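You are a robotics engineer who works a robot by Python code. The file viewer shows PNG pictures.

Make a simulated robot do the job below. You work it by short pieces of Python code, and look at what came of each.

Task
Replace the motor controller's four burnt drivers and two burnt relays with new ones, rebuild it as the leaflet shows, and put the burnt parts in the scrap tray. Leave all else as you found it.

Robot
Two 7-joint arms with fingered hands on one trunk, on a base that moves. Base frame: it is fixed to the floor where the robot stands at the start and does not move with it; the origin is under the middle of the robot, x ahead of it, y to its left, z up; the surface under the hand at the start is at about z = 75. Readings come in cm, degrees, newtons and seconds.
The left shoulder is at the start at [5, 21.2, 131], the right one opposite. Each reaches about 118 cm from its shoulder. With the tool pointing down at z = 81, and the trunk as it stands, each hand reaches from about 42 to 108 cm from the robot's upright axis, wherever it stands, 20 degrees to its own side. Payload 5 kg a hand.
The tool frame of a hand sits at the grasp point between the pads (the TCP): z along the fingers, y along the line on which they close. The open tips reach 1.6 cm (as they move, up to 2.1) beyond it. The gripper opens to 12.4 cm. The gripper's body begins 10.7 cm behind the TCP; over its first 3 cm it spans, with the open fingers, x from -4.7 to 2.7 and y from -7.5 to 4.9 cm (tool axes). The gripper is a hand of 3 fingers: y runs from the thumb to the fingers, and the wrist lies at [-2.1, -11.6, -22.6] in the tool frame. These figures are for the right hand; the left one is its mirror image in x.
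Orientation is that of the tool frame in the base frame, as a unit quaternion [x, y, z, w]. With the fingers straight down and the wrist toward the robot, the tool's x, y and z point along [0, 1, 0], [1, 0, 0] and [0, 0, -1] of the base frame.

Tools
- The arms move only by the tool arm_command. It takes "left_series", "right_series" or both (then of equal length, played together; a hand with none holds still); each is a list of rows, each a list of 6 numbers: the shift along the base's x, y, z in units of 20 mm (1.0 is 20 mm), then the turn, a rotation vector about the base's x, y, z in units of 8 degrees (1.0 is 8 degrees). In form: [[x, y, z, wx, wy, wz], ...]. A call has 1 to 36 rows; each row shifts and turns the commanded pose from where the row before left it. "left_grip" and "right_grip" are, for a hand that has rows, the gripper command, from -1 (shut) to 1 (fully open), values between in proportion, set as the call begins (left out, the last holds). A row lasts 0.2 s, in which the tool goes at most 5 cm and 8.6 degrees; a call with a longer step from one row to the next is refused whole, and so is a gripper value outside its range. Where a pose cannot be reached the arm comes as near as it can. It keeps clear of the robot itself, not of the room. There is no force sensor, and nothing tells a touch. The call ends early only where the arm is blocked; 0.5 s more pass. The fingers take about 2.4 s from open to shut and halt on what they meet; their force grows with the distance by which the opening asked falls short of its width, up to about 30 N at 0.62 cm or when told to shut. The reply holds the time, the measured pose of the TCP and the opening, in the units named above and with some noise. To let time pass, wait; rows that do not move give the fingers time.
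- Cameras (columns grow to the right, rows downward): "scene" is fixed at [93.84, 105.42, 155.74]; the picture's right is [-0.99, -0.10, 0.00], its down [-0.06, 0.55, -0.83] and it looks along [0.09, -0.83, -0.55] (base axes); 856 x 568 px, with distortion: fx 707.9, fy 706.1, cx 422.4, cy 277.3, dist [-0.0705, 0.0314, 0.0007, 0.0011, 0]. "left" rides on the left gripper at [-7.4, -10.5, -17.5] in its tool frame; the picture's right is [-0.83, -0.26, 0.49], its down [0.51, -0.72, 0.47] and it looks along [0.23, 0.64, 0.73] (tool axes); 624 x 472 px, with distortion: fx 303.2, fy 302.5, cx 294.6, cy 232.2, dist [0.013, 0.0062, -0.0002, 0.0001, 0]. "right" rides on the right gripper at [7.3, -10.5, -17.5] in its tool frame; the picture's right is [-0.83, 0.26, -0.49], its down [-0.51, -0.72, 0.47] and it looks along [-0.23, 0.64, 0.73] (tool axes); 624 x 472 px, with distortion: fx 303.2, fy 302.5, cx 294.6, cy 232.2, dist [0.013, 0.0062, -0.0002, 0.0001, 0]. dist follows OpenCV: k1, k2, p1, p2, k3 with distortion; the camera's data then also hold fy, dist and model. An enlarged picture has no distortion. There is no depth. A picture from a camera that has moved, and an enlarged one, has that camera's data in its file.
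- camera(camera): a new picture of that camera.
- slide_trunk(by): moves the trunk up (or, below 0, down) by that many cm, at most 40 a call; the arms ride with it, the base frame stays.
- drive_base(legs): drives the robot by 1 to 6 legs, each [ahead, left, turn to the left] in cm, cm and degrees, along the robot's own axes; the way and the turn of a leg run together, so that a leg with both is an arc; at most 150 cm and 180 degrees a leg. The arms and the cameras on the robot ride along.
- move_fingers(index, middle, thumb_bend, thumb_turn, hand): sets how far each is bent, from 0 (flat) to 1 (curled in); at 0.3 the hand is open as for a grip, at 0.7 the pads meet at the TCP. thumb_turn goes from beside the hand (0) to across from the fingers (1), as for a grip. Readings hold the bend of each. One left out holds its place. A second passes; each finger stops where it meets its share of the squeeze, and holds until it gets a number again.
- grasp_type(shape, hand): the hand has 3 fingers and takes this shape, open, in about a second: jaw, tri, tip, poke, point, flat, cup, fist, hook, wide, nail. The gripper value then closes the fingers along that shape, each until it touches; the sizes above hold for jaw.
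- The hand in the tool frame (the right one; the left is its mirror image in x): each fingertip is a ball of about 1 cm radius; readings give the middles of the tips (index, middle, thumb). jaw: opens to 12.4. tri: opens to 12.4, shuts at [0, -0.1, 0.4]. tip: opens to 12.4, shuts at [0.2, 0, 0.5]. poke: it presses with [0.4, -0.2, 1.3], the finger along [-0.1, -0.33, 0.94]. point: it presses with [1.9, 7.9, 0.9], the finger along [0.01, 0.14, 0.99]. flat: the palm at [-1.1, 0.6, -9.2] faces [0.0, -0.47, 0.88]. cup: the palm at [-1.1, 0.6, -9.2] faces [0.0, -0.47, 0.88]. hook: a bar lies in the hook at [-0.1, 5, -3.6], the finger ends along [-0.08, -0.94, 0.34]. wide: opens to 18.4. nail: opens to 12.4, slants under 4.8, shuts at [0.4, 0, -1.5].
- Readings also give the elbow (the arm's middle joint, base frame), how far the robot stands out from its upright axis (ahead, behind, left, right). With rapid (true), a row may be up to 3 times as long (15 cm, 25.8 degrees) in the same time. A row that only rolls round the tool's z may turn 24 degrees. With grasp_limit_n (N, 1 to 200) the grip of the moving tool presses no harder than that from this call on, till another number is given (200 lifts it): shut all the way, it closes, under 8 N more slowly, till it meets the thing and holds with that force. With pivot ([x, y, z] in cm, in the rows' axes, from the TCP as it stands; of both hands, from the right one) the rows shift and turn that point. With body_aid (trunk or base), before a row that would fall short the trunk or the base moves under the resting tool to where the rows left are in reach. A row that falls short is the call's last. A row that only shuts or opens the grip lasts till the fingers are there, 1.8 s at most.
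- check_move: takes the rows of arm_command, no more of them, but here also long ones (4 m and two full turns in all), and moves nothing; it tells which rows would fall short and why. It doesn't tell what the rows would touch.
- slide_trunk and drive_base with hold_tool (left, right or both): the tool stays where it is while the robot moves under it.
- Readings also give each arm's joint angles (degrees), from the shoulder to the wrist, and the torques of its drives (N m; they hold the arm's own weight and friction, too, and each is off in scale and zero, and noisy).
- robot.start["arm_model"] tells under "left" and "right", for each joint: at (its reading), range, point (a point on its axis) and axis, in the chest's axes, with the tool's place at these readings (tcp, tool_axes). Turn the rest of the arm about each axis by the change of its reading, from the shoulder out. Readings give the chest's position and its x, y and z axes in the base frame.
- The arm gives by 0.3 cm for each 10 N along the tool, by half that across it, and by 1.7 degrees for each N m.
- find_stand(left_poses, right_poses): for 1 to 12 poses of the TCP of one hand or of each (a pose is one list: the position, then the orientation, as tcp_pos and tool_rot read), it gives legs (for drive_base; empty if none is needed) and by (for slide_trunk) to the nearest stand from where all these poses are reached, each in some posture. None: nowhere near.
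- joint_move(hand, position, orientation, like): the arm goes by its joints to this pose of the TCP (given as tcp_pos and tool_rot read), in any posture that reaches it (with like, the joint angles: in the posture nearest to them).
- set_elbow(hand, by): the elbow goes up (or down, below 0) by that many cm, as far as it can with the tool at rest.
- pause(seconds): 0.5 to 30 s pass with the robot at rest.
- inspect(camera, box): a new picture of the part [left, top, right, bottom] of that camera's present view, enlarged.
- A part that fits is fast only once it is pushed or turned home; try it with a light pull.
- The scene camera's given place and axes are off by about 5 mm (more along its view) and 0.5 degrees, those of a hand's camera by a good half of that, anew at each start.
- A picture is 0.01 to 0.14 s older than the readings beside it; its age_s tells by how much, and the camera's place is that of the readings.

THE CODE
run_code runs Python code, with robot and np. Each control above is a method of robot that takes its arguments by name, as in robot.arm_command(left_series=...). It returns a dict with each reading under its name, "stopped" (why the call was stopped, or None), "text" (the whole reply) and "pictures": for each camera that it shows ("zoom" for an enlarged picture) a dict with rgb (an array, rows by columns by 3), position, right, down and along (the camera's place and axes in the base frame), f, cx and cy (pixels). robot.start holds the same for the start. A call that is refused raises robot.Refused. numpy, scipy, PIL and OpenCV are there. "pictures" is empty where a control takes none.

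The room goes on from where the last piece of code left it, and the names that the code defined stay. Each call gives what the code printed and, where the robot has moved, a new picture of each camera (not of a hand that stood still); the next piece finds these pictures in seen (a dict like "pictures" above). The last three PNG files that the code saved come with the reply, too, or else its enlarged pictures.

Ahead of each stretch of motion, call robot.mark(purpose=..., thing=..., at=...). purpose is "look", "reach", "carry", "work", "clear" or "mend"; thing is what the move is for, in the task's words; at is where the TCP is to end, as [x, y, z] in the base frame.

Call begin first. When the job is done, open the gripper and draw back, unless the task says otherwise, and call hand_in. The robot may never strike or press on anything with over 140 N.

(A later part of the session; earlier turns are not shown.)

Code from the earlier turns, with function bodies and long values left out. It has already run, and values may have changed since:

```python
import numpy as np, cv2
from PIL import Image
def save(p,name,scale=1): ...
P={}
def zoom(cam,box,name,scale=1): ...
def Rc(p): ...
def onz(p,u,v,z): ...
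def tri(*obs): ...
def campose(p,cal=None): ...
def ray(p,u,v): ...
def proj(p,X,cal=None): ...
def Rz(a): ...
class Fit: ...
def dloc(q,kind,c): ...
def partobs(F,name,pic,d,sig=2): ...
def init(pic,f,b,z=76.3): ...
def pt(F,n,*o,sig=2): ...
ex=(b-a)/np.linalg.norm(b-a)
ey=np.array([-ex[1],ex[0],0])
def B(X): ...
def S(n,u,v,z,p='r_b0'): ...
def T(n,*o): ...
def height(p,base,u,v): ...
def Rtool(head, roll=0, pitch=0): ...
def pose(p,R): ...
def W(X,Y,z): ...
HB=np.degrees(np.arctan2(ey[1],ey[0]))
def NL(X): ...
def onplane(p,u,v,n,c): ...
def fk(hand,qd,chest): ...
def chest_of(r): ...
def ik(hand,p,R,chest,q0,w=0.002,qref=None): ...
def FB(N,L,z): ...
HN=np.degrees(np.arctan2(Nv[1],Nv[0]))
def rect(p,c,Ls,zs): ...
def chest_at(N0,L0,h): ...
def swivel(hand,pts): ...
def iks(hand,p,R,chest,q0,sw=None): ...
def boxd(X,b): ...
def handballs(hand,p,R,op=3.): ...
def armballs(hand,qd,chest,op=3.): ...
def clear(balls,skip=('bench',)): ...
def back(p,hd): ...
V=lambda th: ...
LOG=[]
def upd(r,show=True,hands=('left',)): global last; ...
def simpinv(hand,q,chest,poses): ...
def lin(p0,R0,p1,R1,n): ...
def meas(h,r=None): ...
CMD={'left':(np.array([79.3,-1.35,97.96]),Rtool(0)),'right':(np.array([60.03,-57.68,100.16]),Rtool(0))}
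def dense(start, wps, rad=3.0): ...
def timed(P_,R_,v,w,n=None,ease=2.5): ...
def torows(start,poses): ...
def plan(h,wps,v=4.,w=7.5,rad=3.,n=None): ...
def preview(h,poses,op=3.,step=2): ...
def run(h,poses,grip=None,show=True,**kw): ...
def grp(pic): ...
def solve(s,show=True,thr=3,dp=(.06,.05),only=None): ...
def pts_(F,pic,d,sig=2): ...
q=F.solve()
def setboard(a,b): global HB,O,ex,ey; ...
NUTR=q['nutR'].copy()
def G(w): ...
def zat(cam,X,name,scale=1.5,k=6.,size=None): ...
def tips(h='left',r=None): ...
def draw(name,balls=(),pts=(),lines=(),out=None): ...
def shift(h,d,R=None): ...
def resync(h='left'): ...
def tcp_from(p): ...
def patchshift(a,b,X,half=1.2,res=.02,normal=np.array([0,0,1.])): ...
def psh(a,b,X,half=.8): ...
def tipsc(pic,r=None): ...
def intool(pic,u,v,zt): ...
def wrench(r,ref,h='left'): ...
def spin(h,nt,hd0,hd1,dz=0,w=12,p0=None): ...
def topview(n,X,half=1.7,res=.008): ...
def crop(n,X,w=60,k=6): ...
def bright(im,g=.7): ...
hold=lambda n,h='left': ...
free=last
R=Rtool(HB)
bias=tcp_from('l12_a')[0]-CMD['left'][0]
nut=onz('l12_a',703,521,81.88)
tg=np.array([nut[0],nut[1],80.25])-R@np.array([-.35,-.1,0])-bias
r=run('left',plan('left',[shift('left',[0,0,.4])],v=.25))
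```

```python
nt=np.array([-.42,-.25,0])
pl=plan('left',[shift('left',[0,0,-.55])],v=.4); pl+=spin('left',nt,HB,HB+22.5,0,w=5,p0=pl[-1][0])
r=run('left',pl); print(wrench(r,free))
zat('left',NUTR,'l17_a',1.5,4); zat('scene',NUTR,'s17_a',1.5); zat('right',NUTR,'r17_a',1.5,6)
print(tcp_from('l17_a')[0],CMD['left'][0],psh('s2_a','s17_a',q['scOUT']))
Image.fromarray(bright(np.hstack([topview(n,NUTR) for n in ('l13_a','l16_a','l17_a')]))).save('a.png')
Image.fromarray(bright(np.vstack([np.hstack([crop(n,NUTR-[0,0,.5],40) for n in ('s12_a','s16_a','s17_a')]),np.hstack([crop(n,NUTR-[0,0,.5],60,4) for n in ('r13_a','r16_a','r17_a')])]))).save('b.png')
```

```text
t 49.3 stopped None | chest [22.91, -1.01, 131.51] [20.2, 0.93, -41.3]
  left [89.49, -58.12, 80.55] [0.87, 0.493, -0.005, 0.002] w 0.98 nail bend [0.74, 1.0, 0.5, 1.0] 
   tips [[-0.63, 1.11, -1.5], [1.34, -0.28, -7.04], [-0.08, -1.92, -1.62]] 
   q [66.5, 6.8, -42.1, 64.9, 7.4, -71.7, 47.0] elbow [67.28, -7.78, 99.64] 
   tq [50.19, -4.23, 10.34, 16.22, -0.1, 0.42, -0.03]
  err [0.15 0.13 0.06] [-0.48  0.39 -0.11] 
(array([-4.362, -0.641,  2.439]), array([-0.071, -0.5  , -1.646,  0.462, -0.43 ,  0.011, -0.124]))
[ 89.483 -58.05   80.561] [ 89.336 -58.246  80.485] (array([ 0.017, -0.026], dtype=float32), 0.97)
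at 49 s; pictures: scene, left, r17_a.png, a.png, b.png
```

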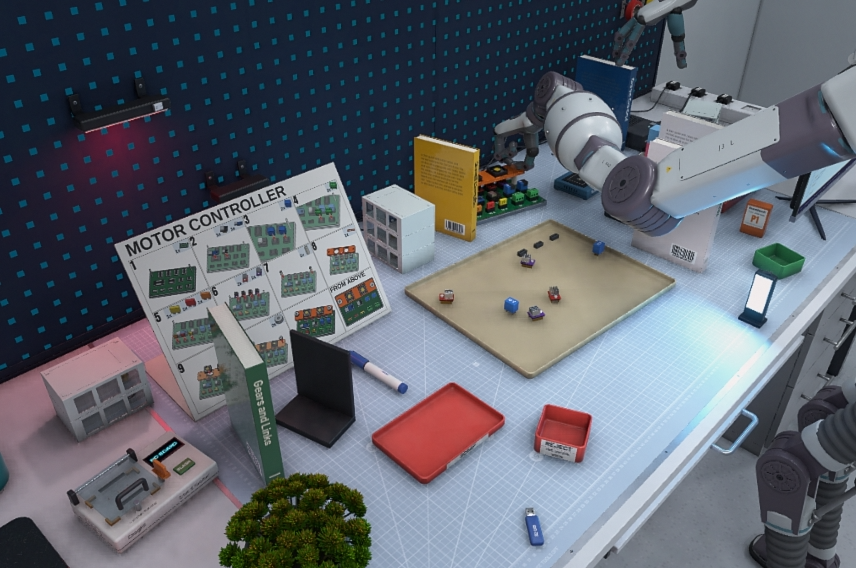

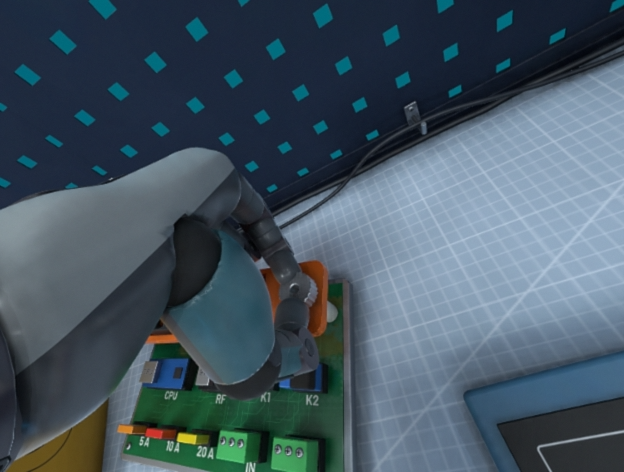

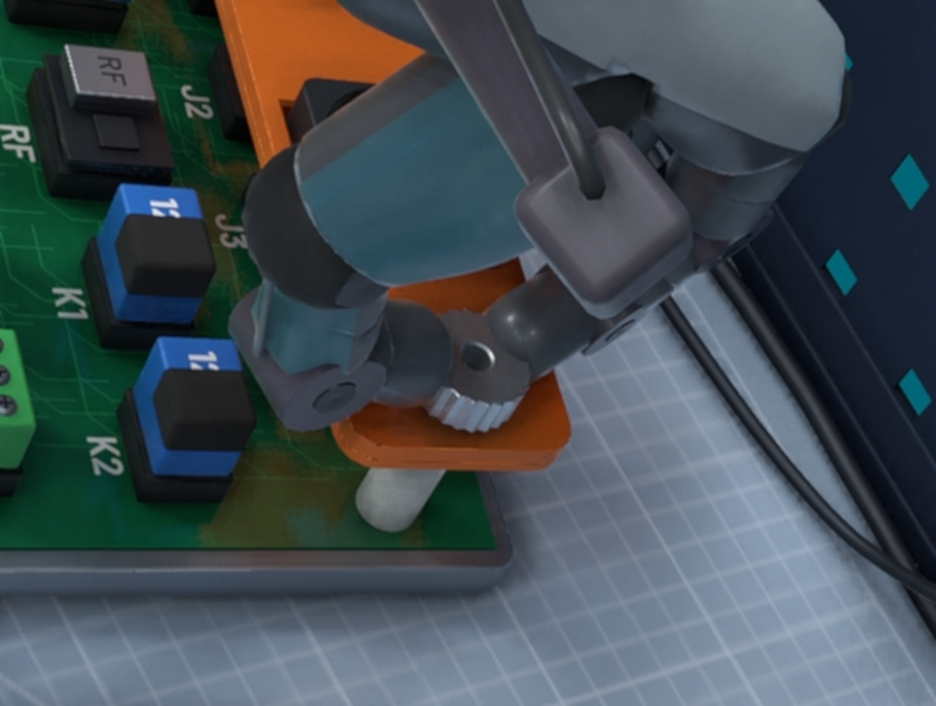

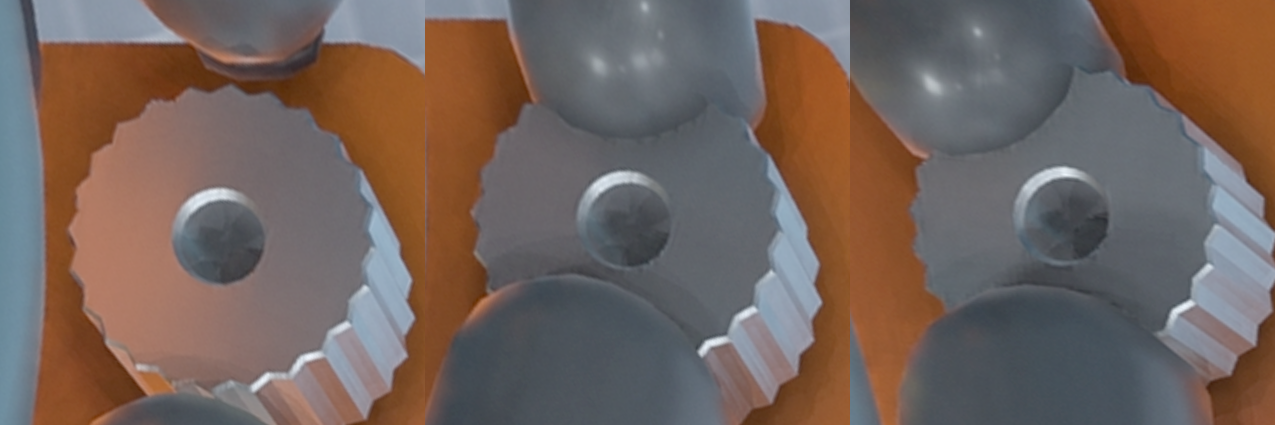

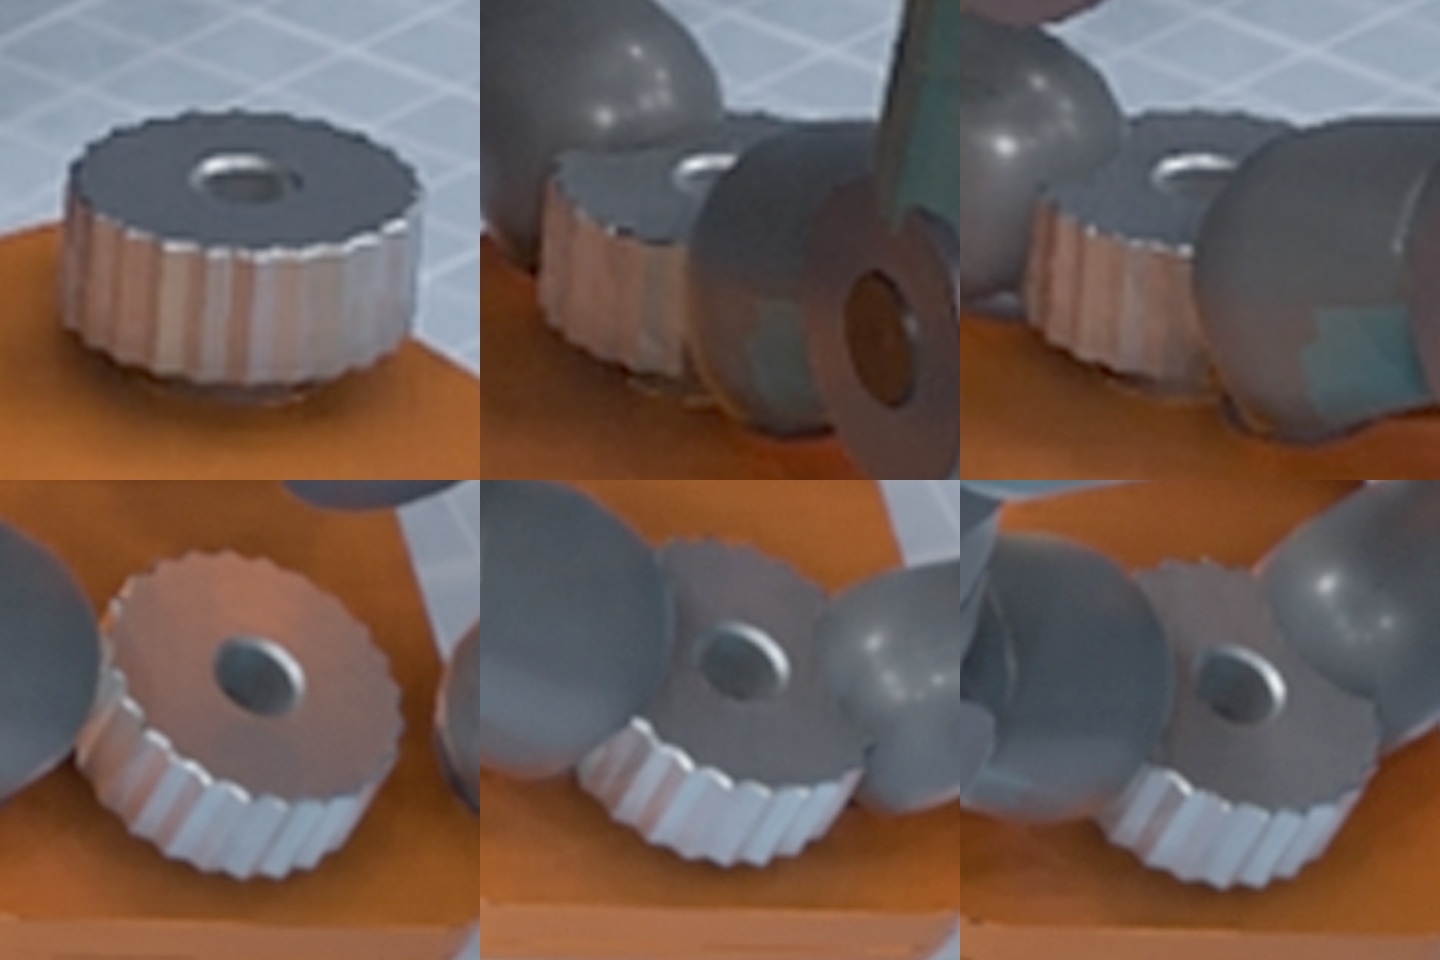

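```python
def polar(n,c,z=81.88,r0=.8,r1=1.5):
    th_=np.radians(np.arange(0,360,.25)); rr=np.arange(r1,r0,-.007); TT,RR=np.meshgrid(th_,rr)
    pts=c+(RR*np.cos(TT)).reshape(-1,1)*ex+(RR*np.sin(TT)).reshape(-1,1)*ey
    p=dict(P[n],scale=1); uv=proj(p,pts).astype(np.float32)
    return cv2.remap(p['rgb'],uv[:,0].reshape(TT.shape),uv[:,1].reshape(TT.shape),cv2.INTER_CUBIC)
rows=[]
for n,uv in (('l3_a',(702,524)),('l4_a',(628,480)),('l9_a',(627,477)),('l12_a',(703,521)),('l13_a',(638,493)),('l16_a',(464,361))):
    rows.append(polar(n,onz(n,*uv,81.88)))
c=NUTR+ (1062-850-212.5)*.008*ex-(215-212.5)*.008*ey; rows.append(polar('l17_a',c))
im=bright(np.vstack(rows)).copy()
for a in range(0,360,18): cv2.line(im,(a*4,0),(a*4,im.shape[0]),(0,255,0),1)
Image.fromarray(im).save('a.png')
```

```text
at 49 s; pictures: a.png
```

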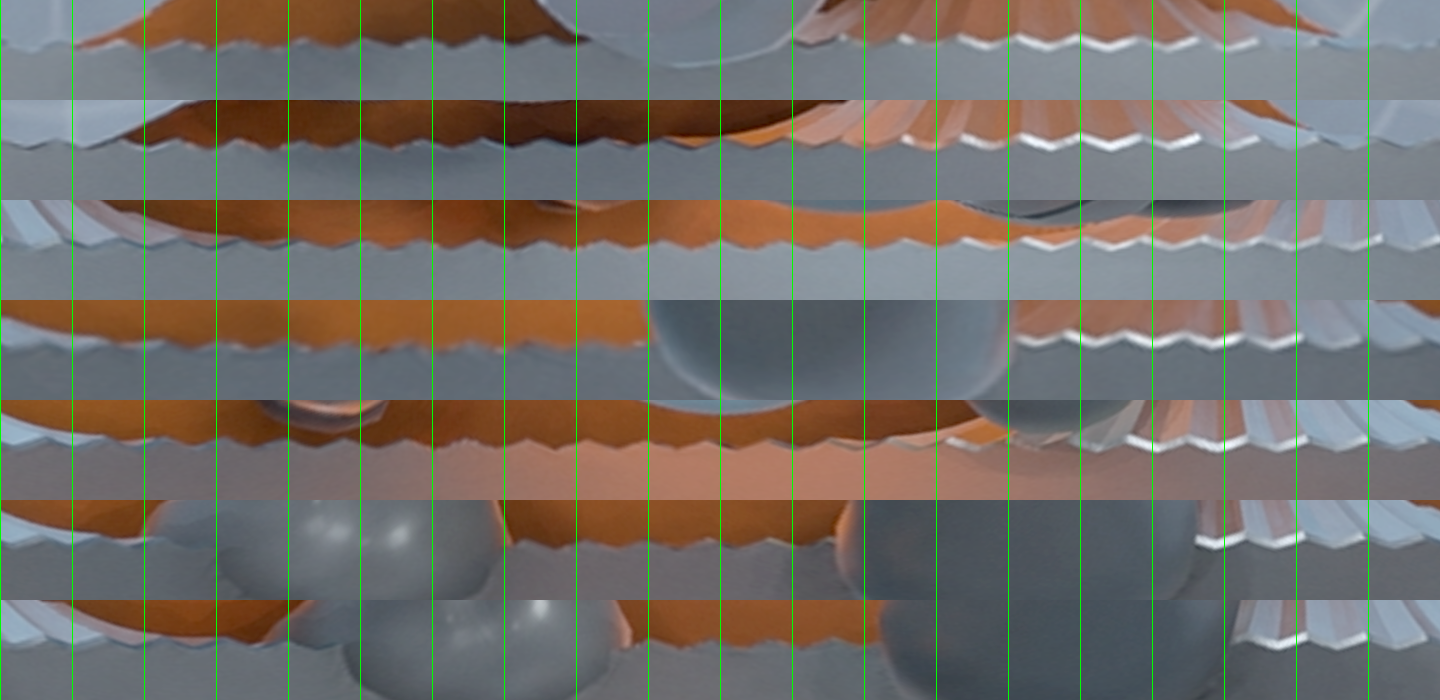

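```python
def imshift(a,b,X,w=12,h=None,k=6,mask=None):
    A,Bm=[cv2.cvtColor(crop(n,X,w,k),cv2.COLOR_RGB2GRAY).astype(np.float32) for n in (a,b)]
    if h: s=(w-h)*k; A=A[s:-s];Bm=Bm[s:-s]
    wm=np.eye(2,3,dtype=np.float32)
    try: cc,wm=cv2.findTransformECC(A,Bm,wm,cv2.MOTION_TRANSLATION)
    except: return None
    return np.round(wm[:,2]/k,2),round(cc,2)
for n in ('s2_a','s7_a','s12_a','s13_a'):
    print(n,'hole',imshift('s3_a',n,NUTR,13,8),'fan',imshift('s3_a',n,q['fanR'],24,14),'plate corner',imshift('s3_a',n,W(4,8,80.1),14),'screw',imshift('s3_a',n,q['scFR'],10))
print('px per cm up',proj(dict(P['s3_a'],scale=1),NUTR+[0,0,1])-proj(dict(P['s3_a'],scale=1),NUTR))
for n in ('r4_a','r9_a','r13_a','r16_a','r17_a'):
    if n in P: print(n,'hole',imshift('r4_a',n,NUTR,16),'spacer',imshift('r4_a',n,W(9.6,10.2,76.2),22))
```

```text
s2_a hole (array([ 0.2 , -0.12], dtype=float32), 0.97) fan (array([-0.14, -0.05], dtype=float32), 0.99) plate corner (array([-0.15, -0.08], dtype=float32), 0.97) screw (array([0.11, 0.11], dtype=float32), 0.98)
s7_a hole (array([ 0.46, -0.31], dtype=float32), 0.9) fan (array([ 0.03, -0.35], dtype=float32), 0.99) plate corner (array([ 0.34, -0.53], dtype=float32), 0.97) screw (array([ 0.13, -0.05], dtype=float32), 0.98)
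s12_a hole (array([1.13, 0.18], dtype=float32), 0.97) fan (array([0.12, 0.46], dtype=float32), 0.99) plate corner (array([0.71, 0.04], dtype=float32), 0.97) screw (array([0.72, 0.36], dtype=float32), 0.98)
s13_a hole (array([0.94, 0.23], dtype=float32), 0.97) fan (array([0.02, 0.49], dtype=float32), 0.99) plate corner (array([0.55, 0.21], dtype=float32), 0.98) screw (array([0.95, 0.28], dtype=float32), 0.98)
px per cm up [[  1.713 -22.126]]
r4_a hole (array([0., 0.], dtype=float32), 1.0) spacer (array([-0.,  0.], dtype=float32), 1.0)
r13_a hole (array([-0.14,  1.1 ], dtype=float32), 0.85) spacer (array([-1.72,  0.55], dtype=float32), 0.99)
r16_a hole (array([ 0.79, -2.02], dtype=float32), 0.89) spacer (array([-0.06, -3.15], dtype=float32), 0.99)
r17_a hole (array([5.15, 3.99], dtype=float32), 0.78) spacer (array([3.36, 1.84], dtype=float32), 0.98)
at 49 s; pictures: none, as the robot has not moved
```

```python
free2=last
r=run('left',plan('left',[shift('left',[.1,.12,1.0])],v=.3)); print(wrench(r,free2))
zat('left',NUTR,'l18_a',1.5,4); zat('scene',NUTR,'s18_a',1.5)
print(tcp_from('l18_a')[0],CMD['left'][0],psh('s2_a','s18_a',q['scOUT']),imshift('s13_a','s18_a',q['scFR'],10),imshift('s13_a','s18_a',q['fanR'],24,14))
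for n in ('l18_a','s18_a'): draw(n,[],[NUTR,q['fanR']])
```

```text
t 50.6 stopped None | chest [22.97, -1.02, 131.49] [20.2, 0.93, -41.4]
  left [89.63, -57.97, 80.77] [0.87, 0.492, -0.002, 0.0] w 0.78 nail bend [0.74, 1.0, 0.5, 1.0] 
   tips [[-0.63, 1.19, -1.44], [1.22, -0.19, -7.11], [-0.12, -1.87, -1.59]] 
   q [66.6, 6.9, -42.0, 65.6, 7.4, -72.4, 46.7] elbow [67.63, -7.81, 99.78] 
   tq [64.16, -6.19, 14.7, 22.21, -1.41, 1.85, 0.31]
  err [ 0.19  0.16 -0.72] [-0.11  0.2  -0.21] 
(array([ 1.688, -0.684, 14.749]), array([ 0.473, -0.751,  0.261, -0.562, -0.024, -0.145,  0.129]))
[ 89.529 -57.99   80.902] [ 89.436 -58.126  81.485] None None (array([-1.49, -3.99], dtype=float32), 1.0)
at 51 s; pictures: scene, left, l18_a.png, s18_a.png
```

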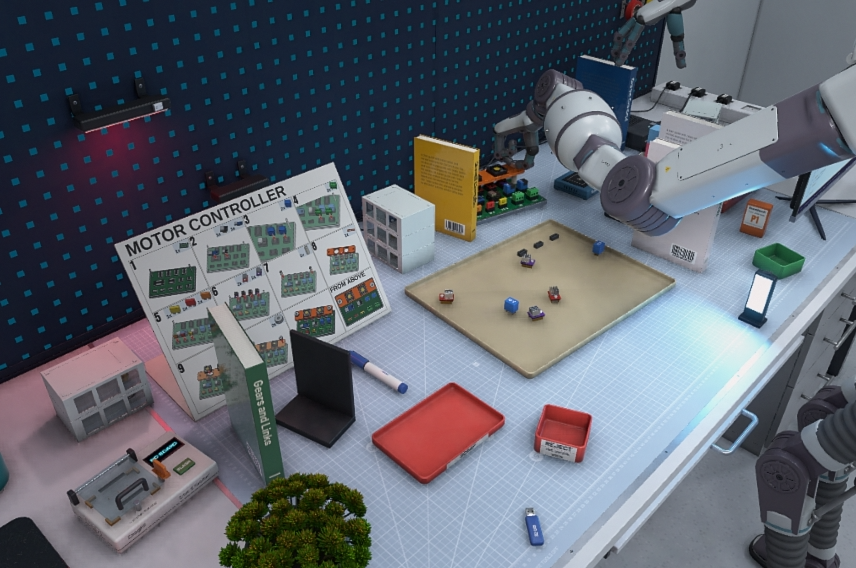

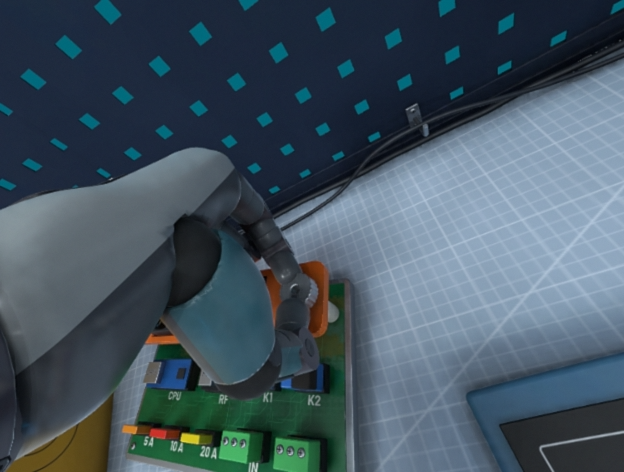

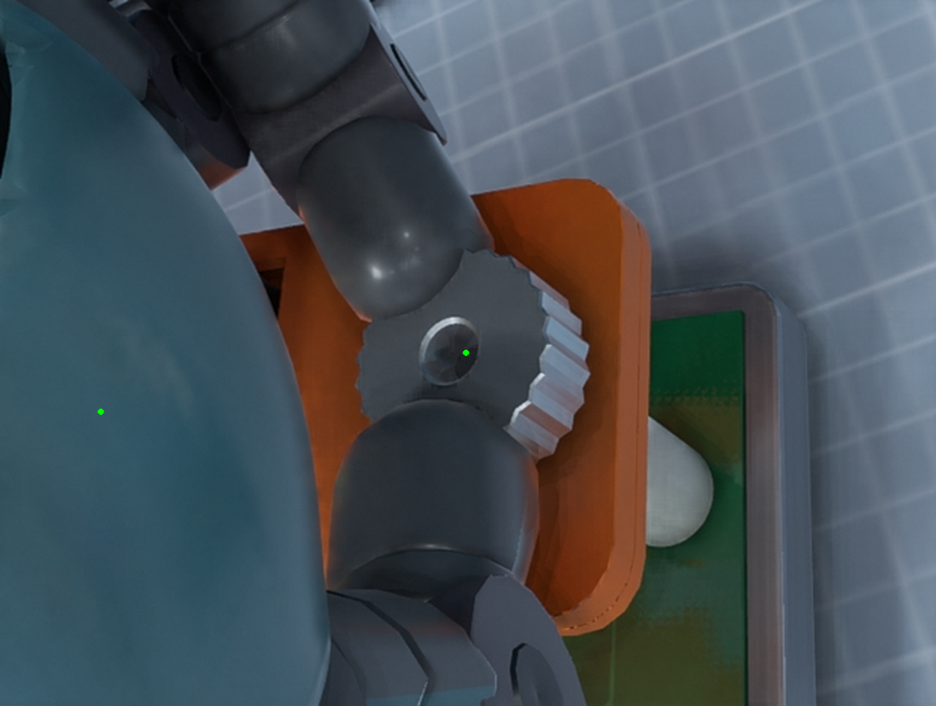

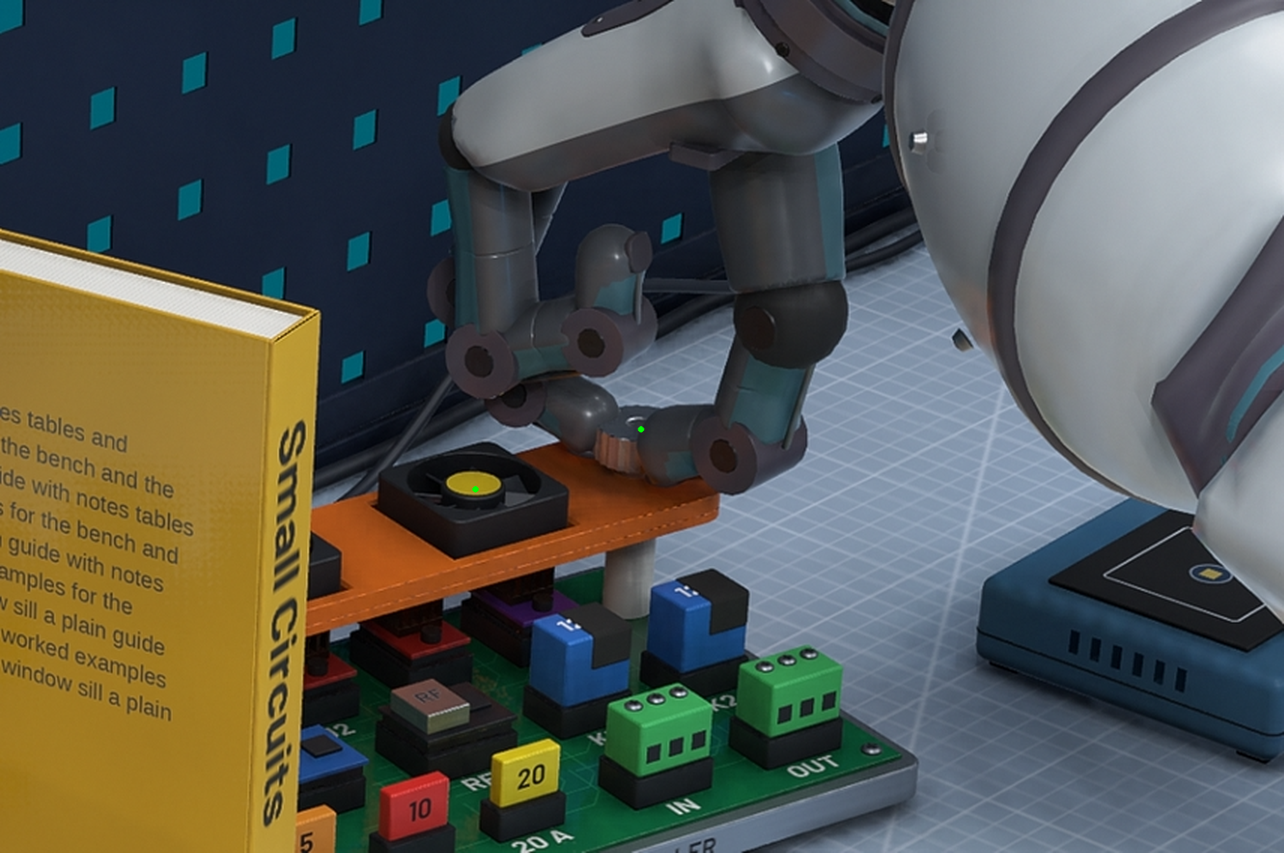

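```python
r=run('left',plan('left',[shift('left',[0,0,-1.2])],v=.35)+[shift('left',[0,0,-1.2])],show=False); print(wrench(r,free2))
r=run('left',hold(1),grip=-1,grasp_limit_n=28); print(wrench(r,free2))
zat('left',NUTR,'l19_a',1.5,4); zat('right',NUTR,'r19_a',1.5,6)
pl=spin('left',np.array([-.4,-.3,0]),HB+22.5,HB+45,0,w=7); preview('left',pl)
r=run('left',pl); print(wrench(r,free2))
zat('left',NUTR,'l20_a',1.5,4); zat('scene',NUTR,'s20_a',1.5); zat('right',NUTR,'r20_a',1.5,6)
print(imshift('s13_a','s20_a',q['scFR'],10))
Image.fromarray(bright(np.vstack([np.hstack([topview(n,NUTR) for n in ('l17_a','l19_a','l20_a')]),np.hstack([crop(n,NUTR-[0,0,.5],53,4) for n in ('r17_a','r19_a','r20_a')]+[np.zeros((424,3,3),np.uint8)])]))).save('b.png')
```

```text
err [0.04 0.05 0.27] [-0.62  0.17 -0.27] 
(array([ 2.146, -3.324,  1.084]), array([-0.216, -0.862,  0.398, -0.179, -0.146, -0.142,  0.17 ]))
t 52.5 stopped None | chest [22.87, -0.95, 131.36] [20.21, 0.94, -41.3]
  left [89.56, -57.82, 80.44] [0.87, 0.494, -0.005, 0.003] w 0.85 nail bend [0.75, 1.0, 0.5, 1.0] 
   tips [[-0.82, 1.09, -1.49], [1.27, -0.29, -7.01], [-0.2, -1.81, -1.74]] 
   q [66.3, 6.8, -41.9, 65.0, 7.1, -71.5, 46.9] elbow [67.44, -7.75, 99.68] 
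   tq [54.58, -6.02, 11.29, 17.05, -0.74, 1.23, 0.26]
  err [0.12 0.31 0.15] [-0.58  0.33 -0.01] 
(array([ 2.294, -3.117,  2.285]), array([ 0.525, -1.215, -0.156, -0.565, -0.191, -0.192,  0.134]))
rows 5 min clearance (np.float64(0.3), 'wbook') at row 4 final q [ 68.   1. -41.  59.  -4. -82.  67.] elbow [ 57.412  32.916 100.251] min j4 59 max|j6| 82
t 53.9 stopped None | chest [22.83, -0.93, 131.36] [20.2, 0.93, -41.3]
  left [89.48, -57.48, 80.52] [0.757, 0.653, -0.004, 0.006] w 0.41 nail bend [0.75, 1.0, 0.5, 1.0] 
   tips [[-0.78, 1.02, -1.48], [1.34, -0.19, -7.11], [0.1, -1.72, -1.68]] 
   q [66.9, 1.6, -39.8, 60.7, -4.6, -82.2, 66.4] elbow [65.24, -11.35, 99.84] 
   tq [56.7, -13.81, 7.86, 19.79, -0.39, 3.11, 0.61]
  err [0.15 0.48 0.23] [-0.82 -0.1  -0.13] 
(array([  0.384, -11.246,   2.884]), array([ 0.17 , -2.363, -2.277, -0.795, -0.768, -0.181,  0.09 ]))
(array([-0.04,  0.11], dtype=float32), 0.96)
at 54 s; pictures: scene, left, s20_a.png, r20_a.png, b.png
```

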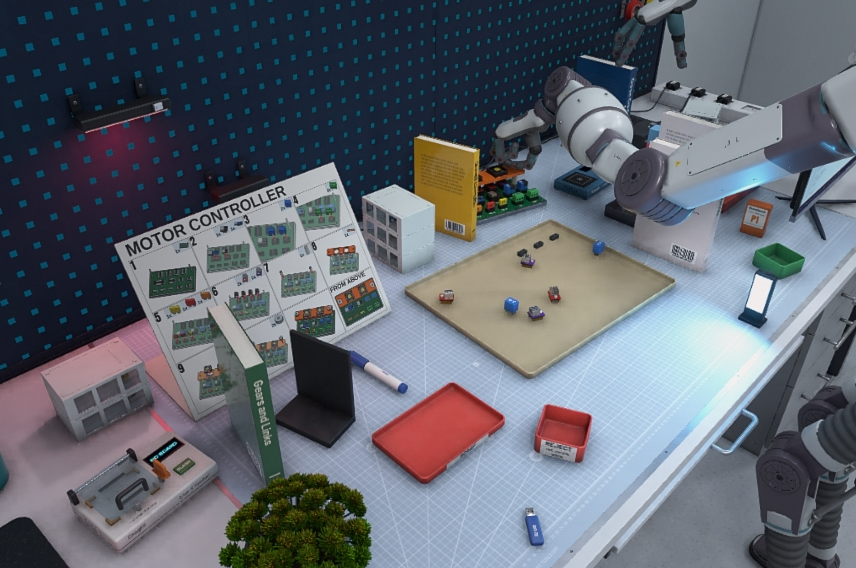

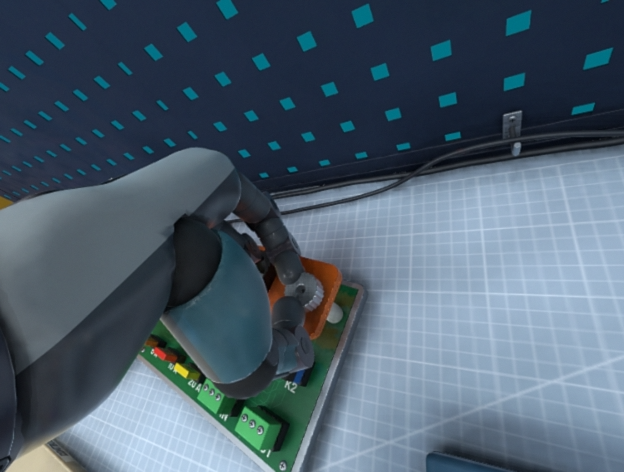

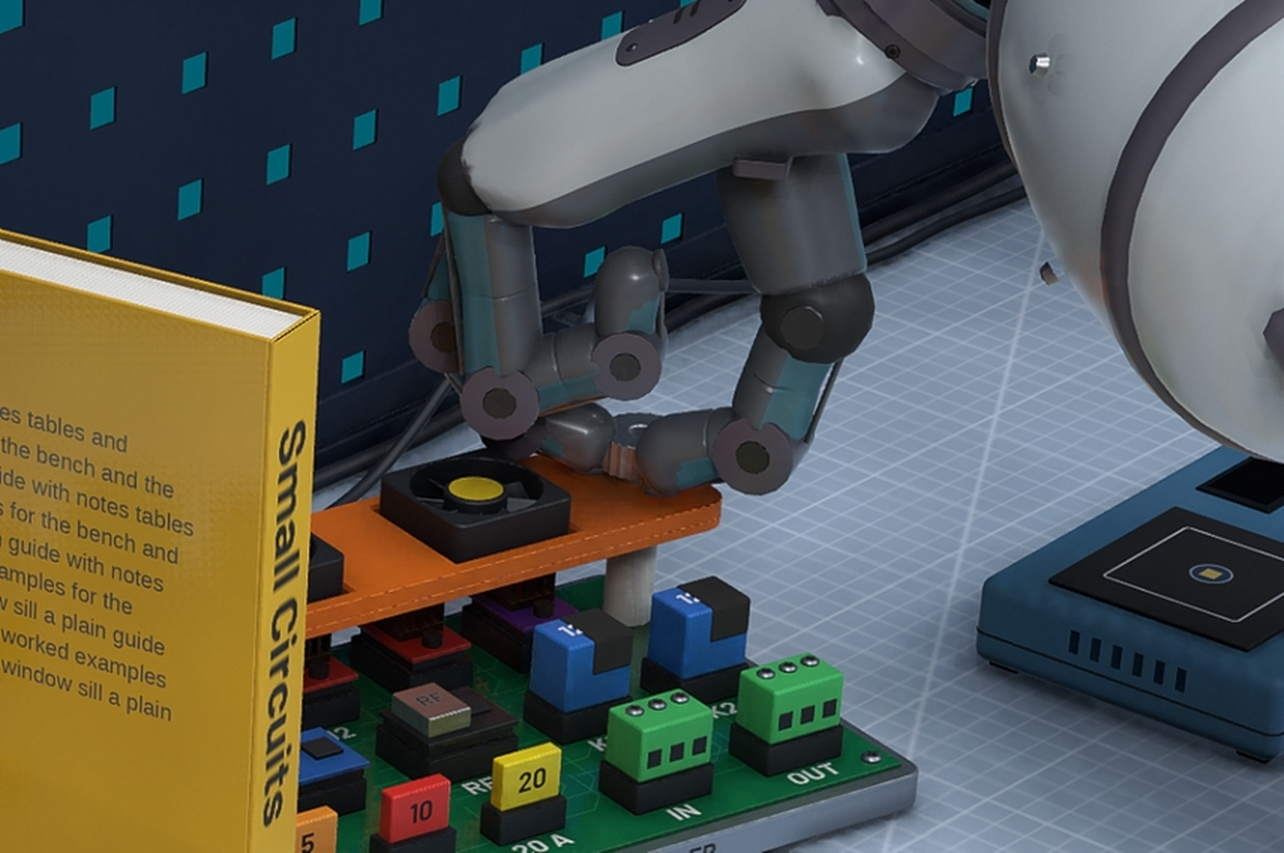

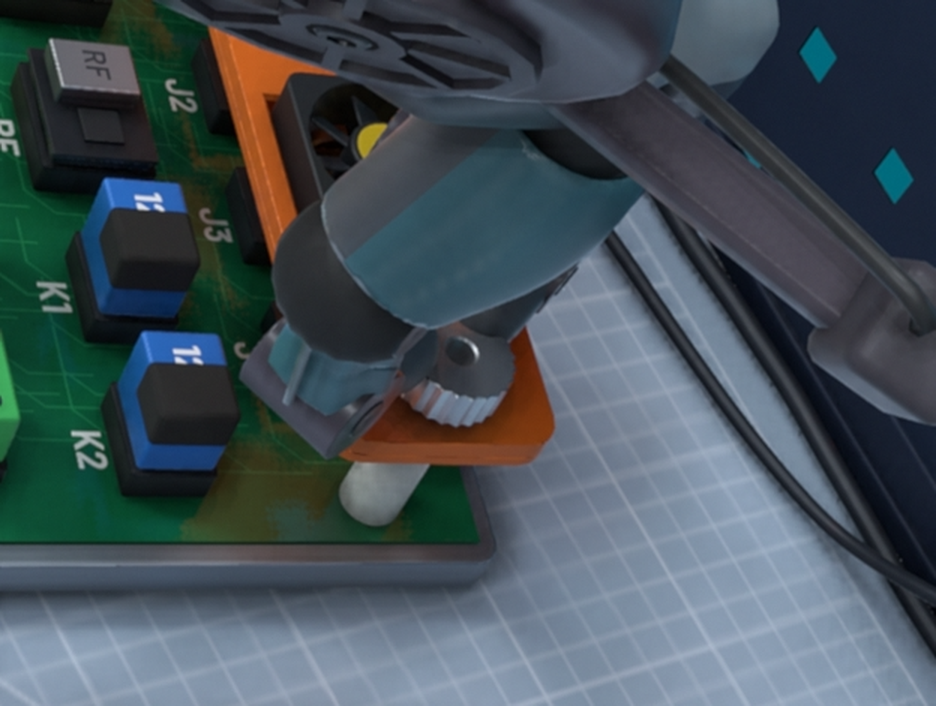

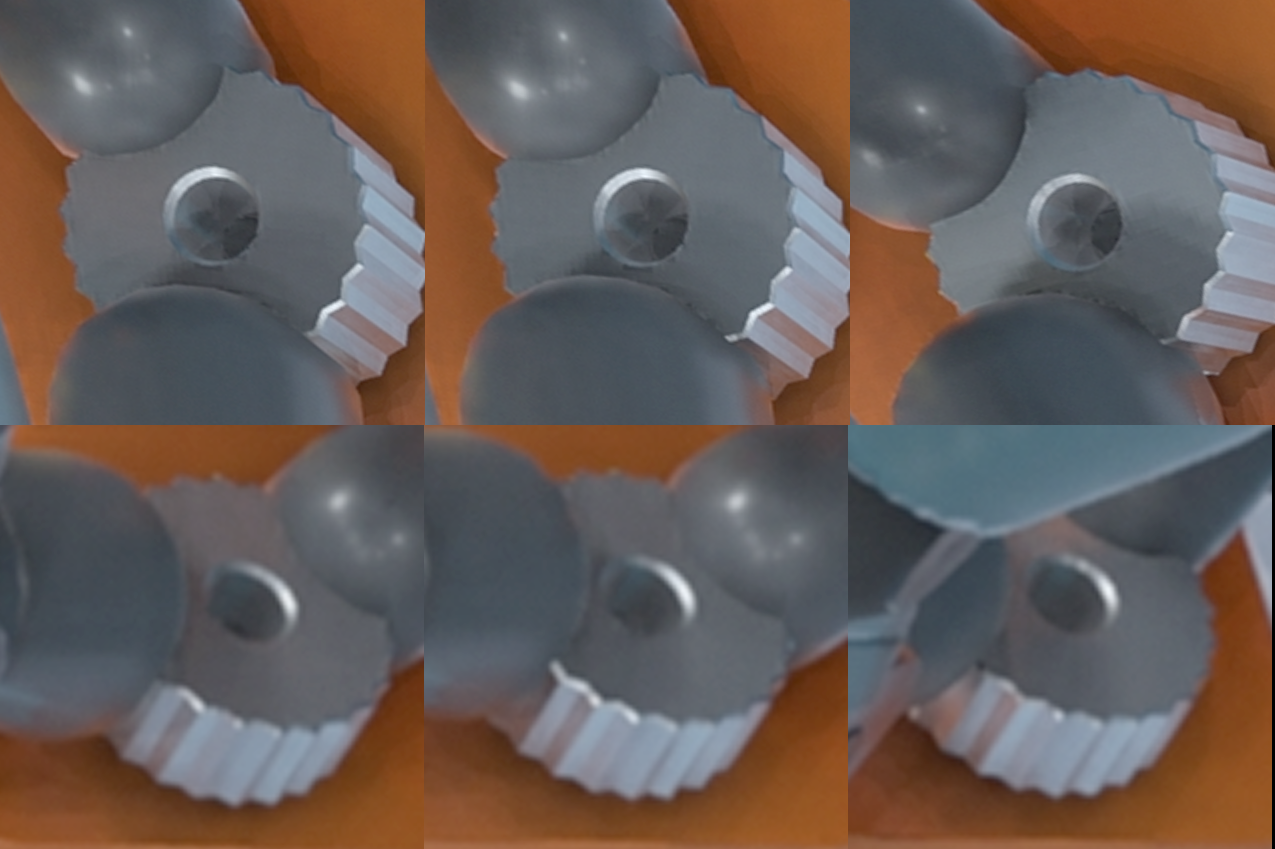

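```python
def wrench6(r,ref,h='left',at=None):
    pp,RR,pts,axs=fk(h,np.array(r[h+'_joint angles']),chest_of(r))
    if at is not None: pp=pp+RR@np.array(at)
    J=np.hstack([np.cross(axs,(pp-pts)/100),axs]); dt=np.array(r[h+'_joint torques'])-np.array(ref[h+'_joint torques']); wgt=1/np.array([.4,.4,.25,.25,.08,.08,.03])
    A=np.vstack([J*wgt[:,None],np.diag([0,0,0,1/.15,1/.15,0])]); b=np.concatenate([dt*wgt,np.zeros(6)])
    f=np.linalg.lstsq(A,b,rcond=None)[0]; return np.round(f,2),np.round(np.sqrt(np.diag(np.linalg.inv(A.T@A))),2),np.round(dt-J@f,2)
for i,l in enumerate(LOG): print(i,l['t'],l['left_shape'],l['left_grip_width'],l['left_joint torques'])
print(wrench6(LOG[8],LOG[10],at=[0,.2,.8]));print(wrench6(LOG[11],LOG[10],at=[0,.2,.8]));print(wrench6(LOG[12],LOG[10],at=[0,.2,.8]))
```

```text
0 2.9 jaw 12.34 [47.2, 0.59, 15.26, 11.39, -1.17, 0.26, 0.0]
1 5.7 jaw 12.34 [48.64, 4.38, 15.93, 10.7, -0.42, 0.32, 0.06]
2 8.4 jaw 12.34 [49.6, 4.63, 15.76, 10.53, -0.27, 0.22, 0.01]
3 9.3 tri 12.22 [48.8, 3.91, 15.72, 10.53, -0.34, 0.27, 0.01]
4 11.6 tri 3.81 [52.69, 2.05, 12.01, 13.23, 0.46, -0.01, 0.04]
5 13.0 tri 3.69 [50.17, 1.95, 10.76, 12.12, 0.38, -0.3, -0.02]
6 25.2 tri 2.78 [52.24, 1.16, 11.97, 13.15, 0.65, -0.04, -0.03]
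7 26.8 tri 1.9 [54.3, -0.93, 11.72, 14.17, 0.78, 0.8, 0.07]
8 29.2 tri 1.77 [52.23, -5.15, 11.38, 15.35, -1.24, 1.76, 0.35]
9 30.7 tri 1.51 [50.31, -3.77, 10.94, 14.25, -0.96, 0.22, 0.0]
10 33.1 tri 3.09 [49.28, -2.76, 10.64, 13.86, -1.1, -0.11, -0.02]
11 34.6 tri 0.17 [41.04, -3.4, 7.54, 11.09, -0.36, -0.38, -0.06]
12 35.7 tri 0.02 [45.18, 0.68, 8.99, 10.86, -1.82, -0.41, -0.33]
13 39.1 tri 4.67 [48.97, -0.05, 12.96, 13.43, -0.5, 0.29, -0.01]
14 40.0 nail 12.24 [49.58, 0.02, 12.6, 13.42, -0.53, 0.17, -0.02]
15 42.3 nail 3.51 [49.6, 0.27, 12.72, 13.52, -0.55, 0.17, 0.0]
16 44.0 nail 3.16 [46.95, 0.06, 11.22, 13.36, -0.21, -0.15, 0.02]
17 45.3 nail 1.38 [44.91, -1.29, 9.85, 12.71, -0.01, -0.25, -0.05]
18 46.4 nail 0.97 [53.9, -0.35, 13.54, 15.73, -0.65, 0.64, 0.0]
19 47.2 nail 0.89 [59.19, 0.01, 15.5, 17.71, -1.13, 1.07, 0.02]
20 49.3 nail 0.98 [50.19, -4.23, 10.34, 16.22, -0.1, 0.42, -0.03]
21 50.6 nail 0.78 [64.16, -6.19, 14.7, 22.21, -1.41, 1.85, 0.31]
22 51.8 nail 0.88 [52.82, -5.74, 11.5, 16.97, -0.57, 1.21, 0.29]
23 52.5 nail 0.85 [54.58, -6.02, 11.29, 17.05, -0.74, 1.23, 0.26]
24 53.9 nail 0.41 [56.7, -13.81, 7.86, 19.79, -0.39, 3.11, 0.61]
(array([ 2.76, -7.  ,  0.02, -0.07,  0.02, -0.03]), array([0.46, 0.65, 0.44, 0.13, 0.1 , 0.07]), array([-0.38, -0.03,  0.24,  0.13, -0.01,  0.01, -0.  ]))
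(array([-1.75, -1.68, -9.25,  0.01, -0.38,  0.07]), array([0.46, 0.64, 0.44, 0.13, 0.11, 0.06]), array([-0.46,  0.28, -0.54,  0.47, -0.09,  0.01,  0.01]))
(array([ 2.81,  0.27, -6.17,  0.1 , -0.37, -0.13]), array([0.45, 0.63, 0.44, 0.13, 0.11, 0.06]), array([ 0.04,  0.21, -0.75,  0.24, -0.07, -0.01,  0.01]))
at 54 s; pictures: none, as the robot has not moved
```

```python
robot.mark(purpose='mend',thing='right thumb nut',at=[float(NUTR[0]),float(NUTR[1]),85.])
r=run('left',hold(1),grip=G(3.6),grasp_limit_n=200); print(wrench6(LOG[24],last,at=[-.4,-.3,-1.3]))
pl=plan('left',[shift('left',[0,0,3]),(np.array([NUTR[0],NUTR[1],85.]),Rtool(HN-55))],v=1.5,w=8,rad=1); preview('left',pl)
r=run('left',pl,show=False)
r=upd(robot.set_elbow(hand='left',by=9))
r=upd(robot.grasp_type(shape='tri',hand='left'),show=False)
preview('left',plan('left',[(np.array([NUTR[0],NUTR[1],82.3]),Rtool(HN-55)),(np.array([NUTR[0],NUTR[1],82.3]),Rtool(HN+60))]))
```

```text
t 55.5 stopped None | chest [22.75, -1.04, 131.45] [20.21, 0.93, -41.4]
  left [89.21, -57.84, 80.57] [0.758, 0.653, 0.0, 0.001] w 3.87 nail bend [0.7, 0.93, 0.5, 1.0] 
   tips [[-0.35, 2.9, -1.37], [1.33, -0.38, -5.79], [-0.34, -3.01, -1.63]] 
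   q [67.2, 1.1, -40.1, 59.9, -4.8, -82.3, 66.4] elbow [65.17, -11.89, 100.28] 
   tq [48.81, -4.06, 9.24, 14.44, -1.23, -0.45, -0.03]
  err [-0.12  0.12  0.28] [-0.09 -0.07 -0.2 ] 
(array([ -0.42, -15.28,   2.99,   0.06,  -0.06,   0.03]), array([0.49, 0.7 , 0.45, 0.13, 0.1 , 0.07]), array([ 0.56,  0.41, -0.6 , -0.08,  0.03, -0.01,  0.  ]))
rows 15 min clearance (np.float64(0.3), 'wbook') at row 0 final q [ 74.  12. -42.  56.  58. -64. -31.] elbow [ 60.419  41.691 105.255] min j4 56 max|j6| 84
  err [-0.05  0.07  0.19] [ 0.1  -0.35 -0.17] 
t 60.6 stopped None | chest [22.8, -1.11, 131.57] [20.2, 0.93, -41.4]
  left [89.02, -58.38, 85.07] [0.999, -0.045, 0.0, -0.001] w 3.85 nail bend [0.7, 0.93, 0.5, 1.0] 
   tips [[-0.5, 2.8, -1.42], [1.25, -0.38, -5.68], [-0.34, -3.0, -1.66]] 
   q [89.1, 19.9, -79.1, 56.5, 86.0, -47.4, -24.3] elbow [79.23, -5.0, 114.66] 
   tq [53.48, 2.34, 16.92, 5.22, 0.35, -0.02, -0.02]
rows 18 min clearance (np.float64(6.6), 'wbook') at row 17 final q [ 88.   2. -80.  46.  32. -91. 107.] elbow [ 64.96   32.149 113.286] min j4 46 max|j6| 91
at 62 s; pictures: scene, left
```

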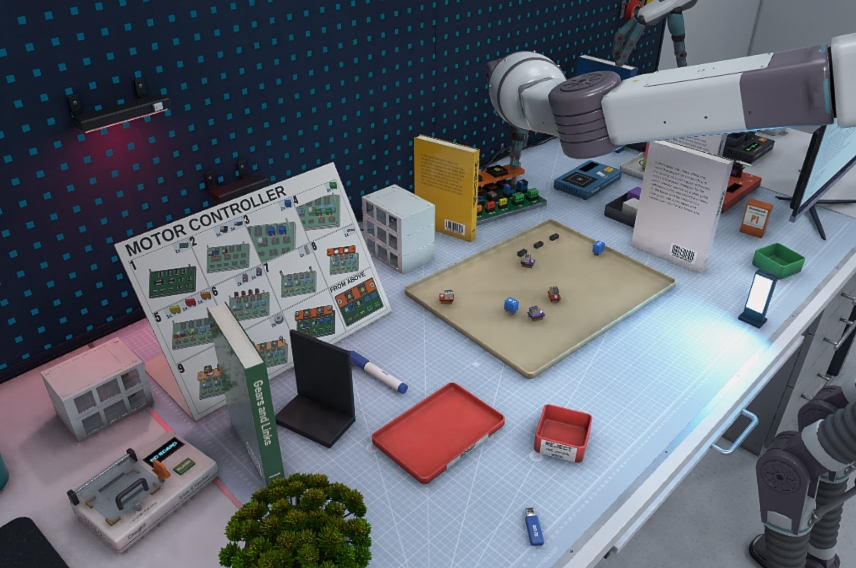

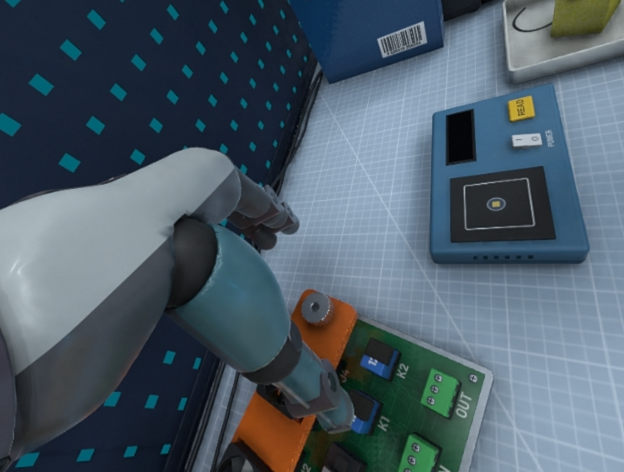

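```python
def findhole(pic,X,show=False):
    # centre of the nut's bore: dark round spot near the predicted place
    tv=cv2.cvtColor(topview(pic,X,.9,.01),cv2.COLOR_RGB2GRAY).astype(np.float32); gx,gy=cv2.Sobel(cv2.GaussianBlur(tv,(0,0),1.5),-1,1,0),cv2.Sobel(cv2.GaussianBlur(tv,(0,0),1.5),-1,0,1)
    best=None; t=np.linspace(0,2*np.pi,72,endpoint=False)
    for cy in range(50,131):
        for cx in range(50,131):
            xs=np.round(cx+37*np.cos(t)).astype(int); ys=np.round(cy+37*np.sin(t)).astype(int)
            s=np.sqrt(np.abs(gx[ys,xs]*np.cos(t)+gy[ys,xs]*np.sin(t))).sum()
            if best is None or s>best[0]: best=(s,cx,cy)
    return X+(best[1]*.01-.9)*ex-(best[2]*.01-.9)*ey
zat('left',NUTR,'l21_a',2,4); nut=findhole('l21_a',NUTR); pc=tcp_from('l21_a')[0]; bias=pc-CMD['left'][0]; print(nut,pc,bias)
R=Rtool(HN-55,0,3)
tg=np.array([nut[0],nut[1],82.4])-(R@np.array([0,.1,.7]))*[1,1,0]-bias
robot.mark(purpose='mend',thing='right thumb nut',at=[float(x) for x in tg])
pl=hold(6)+plan('left',[(tg,R)],v=.8)
r=run('left',pl,grip=G(3.0)); free=last
zat('left',NUTR,'l22_a',2,4); nut=findhole('l22_a',NUTR); pc,Rc_=tcp_from('l22_a'); print(nut,pc,Rc_.T@(nut-pc),wrench(last,LOG[-2]))
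draw('l22_a',[(t,1) for t in tipsc('l22_a')],[nut]); zat('right',NUTR,'r22_a',1.5,6)
```

```text
[ 88.838 -58.417  81.877] [ 88.799 -58.179  85.158] [-0.19   0.225  0.158]
t 66.0 stopped None | chest [22.8, -1.12, 131.57] [20.2, 0.93, -41.4]
  left [89.05, -58.43, 82.58] [0.999, -0.046, 0.0, -0.026] w 3.05 tri bend [0.6, 0.6, 0.6, 1.0] 
   tips [[-1.14, 2.55, 0.54], [1.33, 2.47, 0.45], [0.05, -2.6, 0.3]] 
   q [88.4, 17.0, -79.2, 51.5, 85.8, -48.8, -26.3] elbow [77.76, -6.85, 114.38] 
   tq [54.52, 2.1, 15.52, 5.74, 0.22, 0.03, 0.05]
  err [0.02 0.15 0.34] [-0.01  0.14 -0.05] 
[ 88.982 -58.409  81.877] [ 88.986 -58.365  82.454] [0.001 0.073 0.574] (array([-0.379, -0.292, -0.993]), array([ 1.197, -0.63 , -1.048, -0.061, -0.091, -0.046,  0.031]))
at 66 s; pictures: scene, left, l21_a.png, l22_a.png, r22_a.png
```

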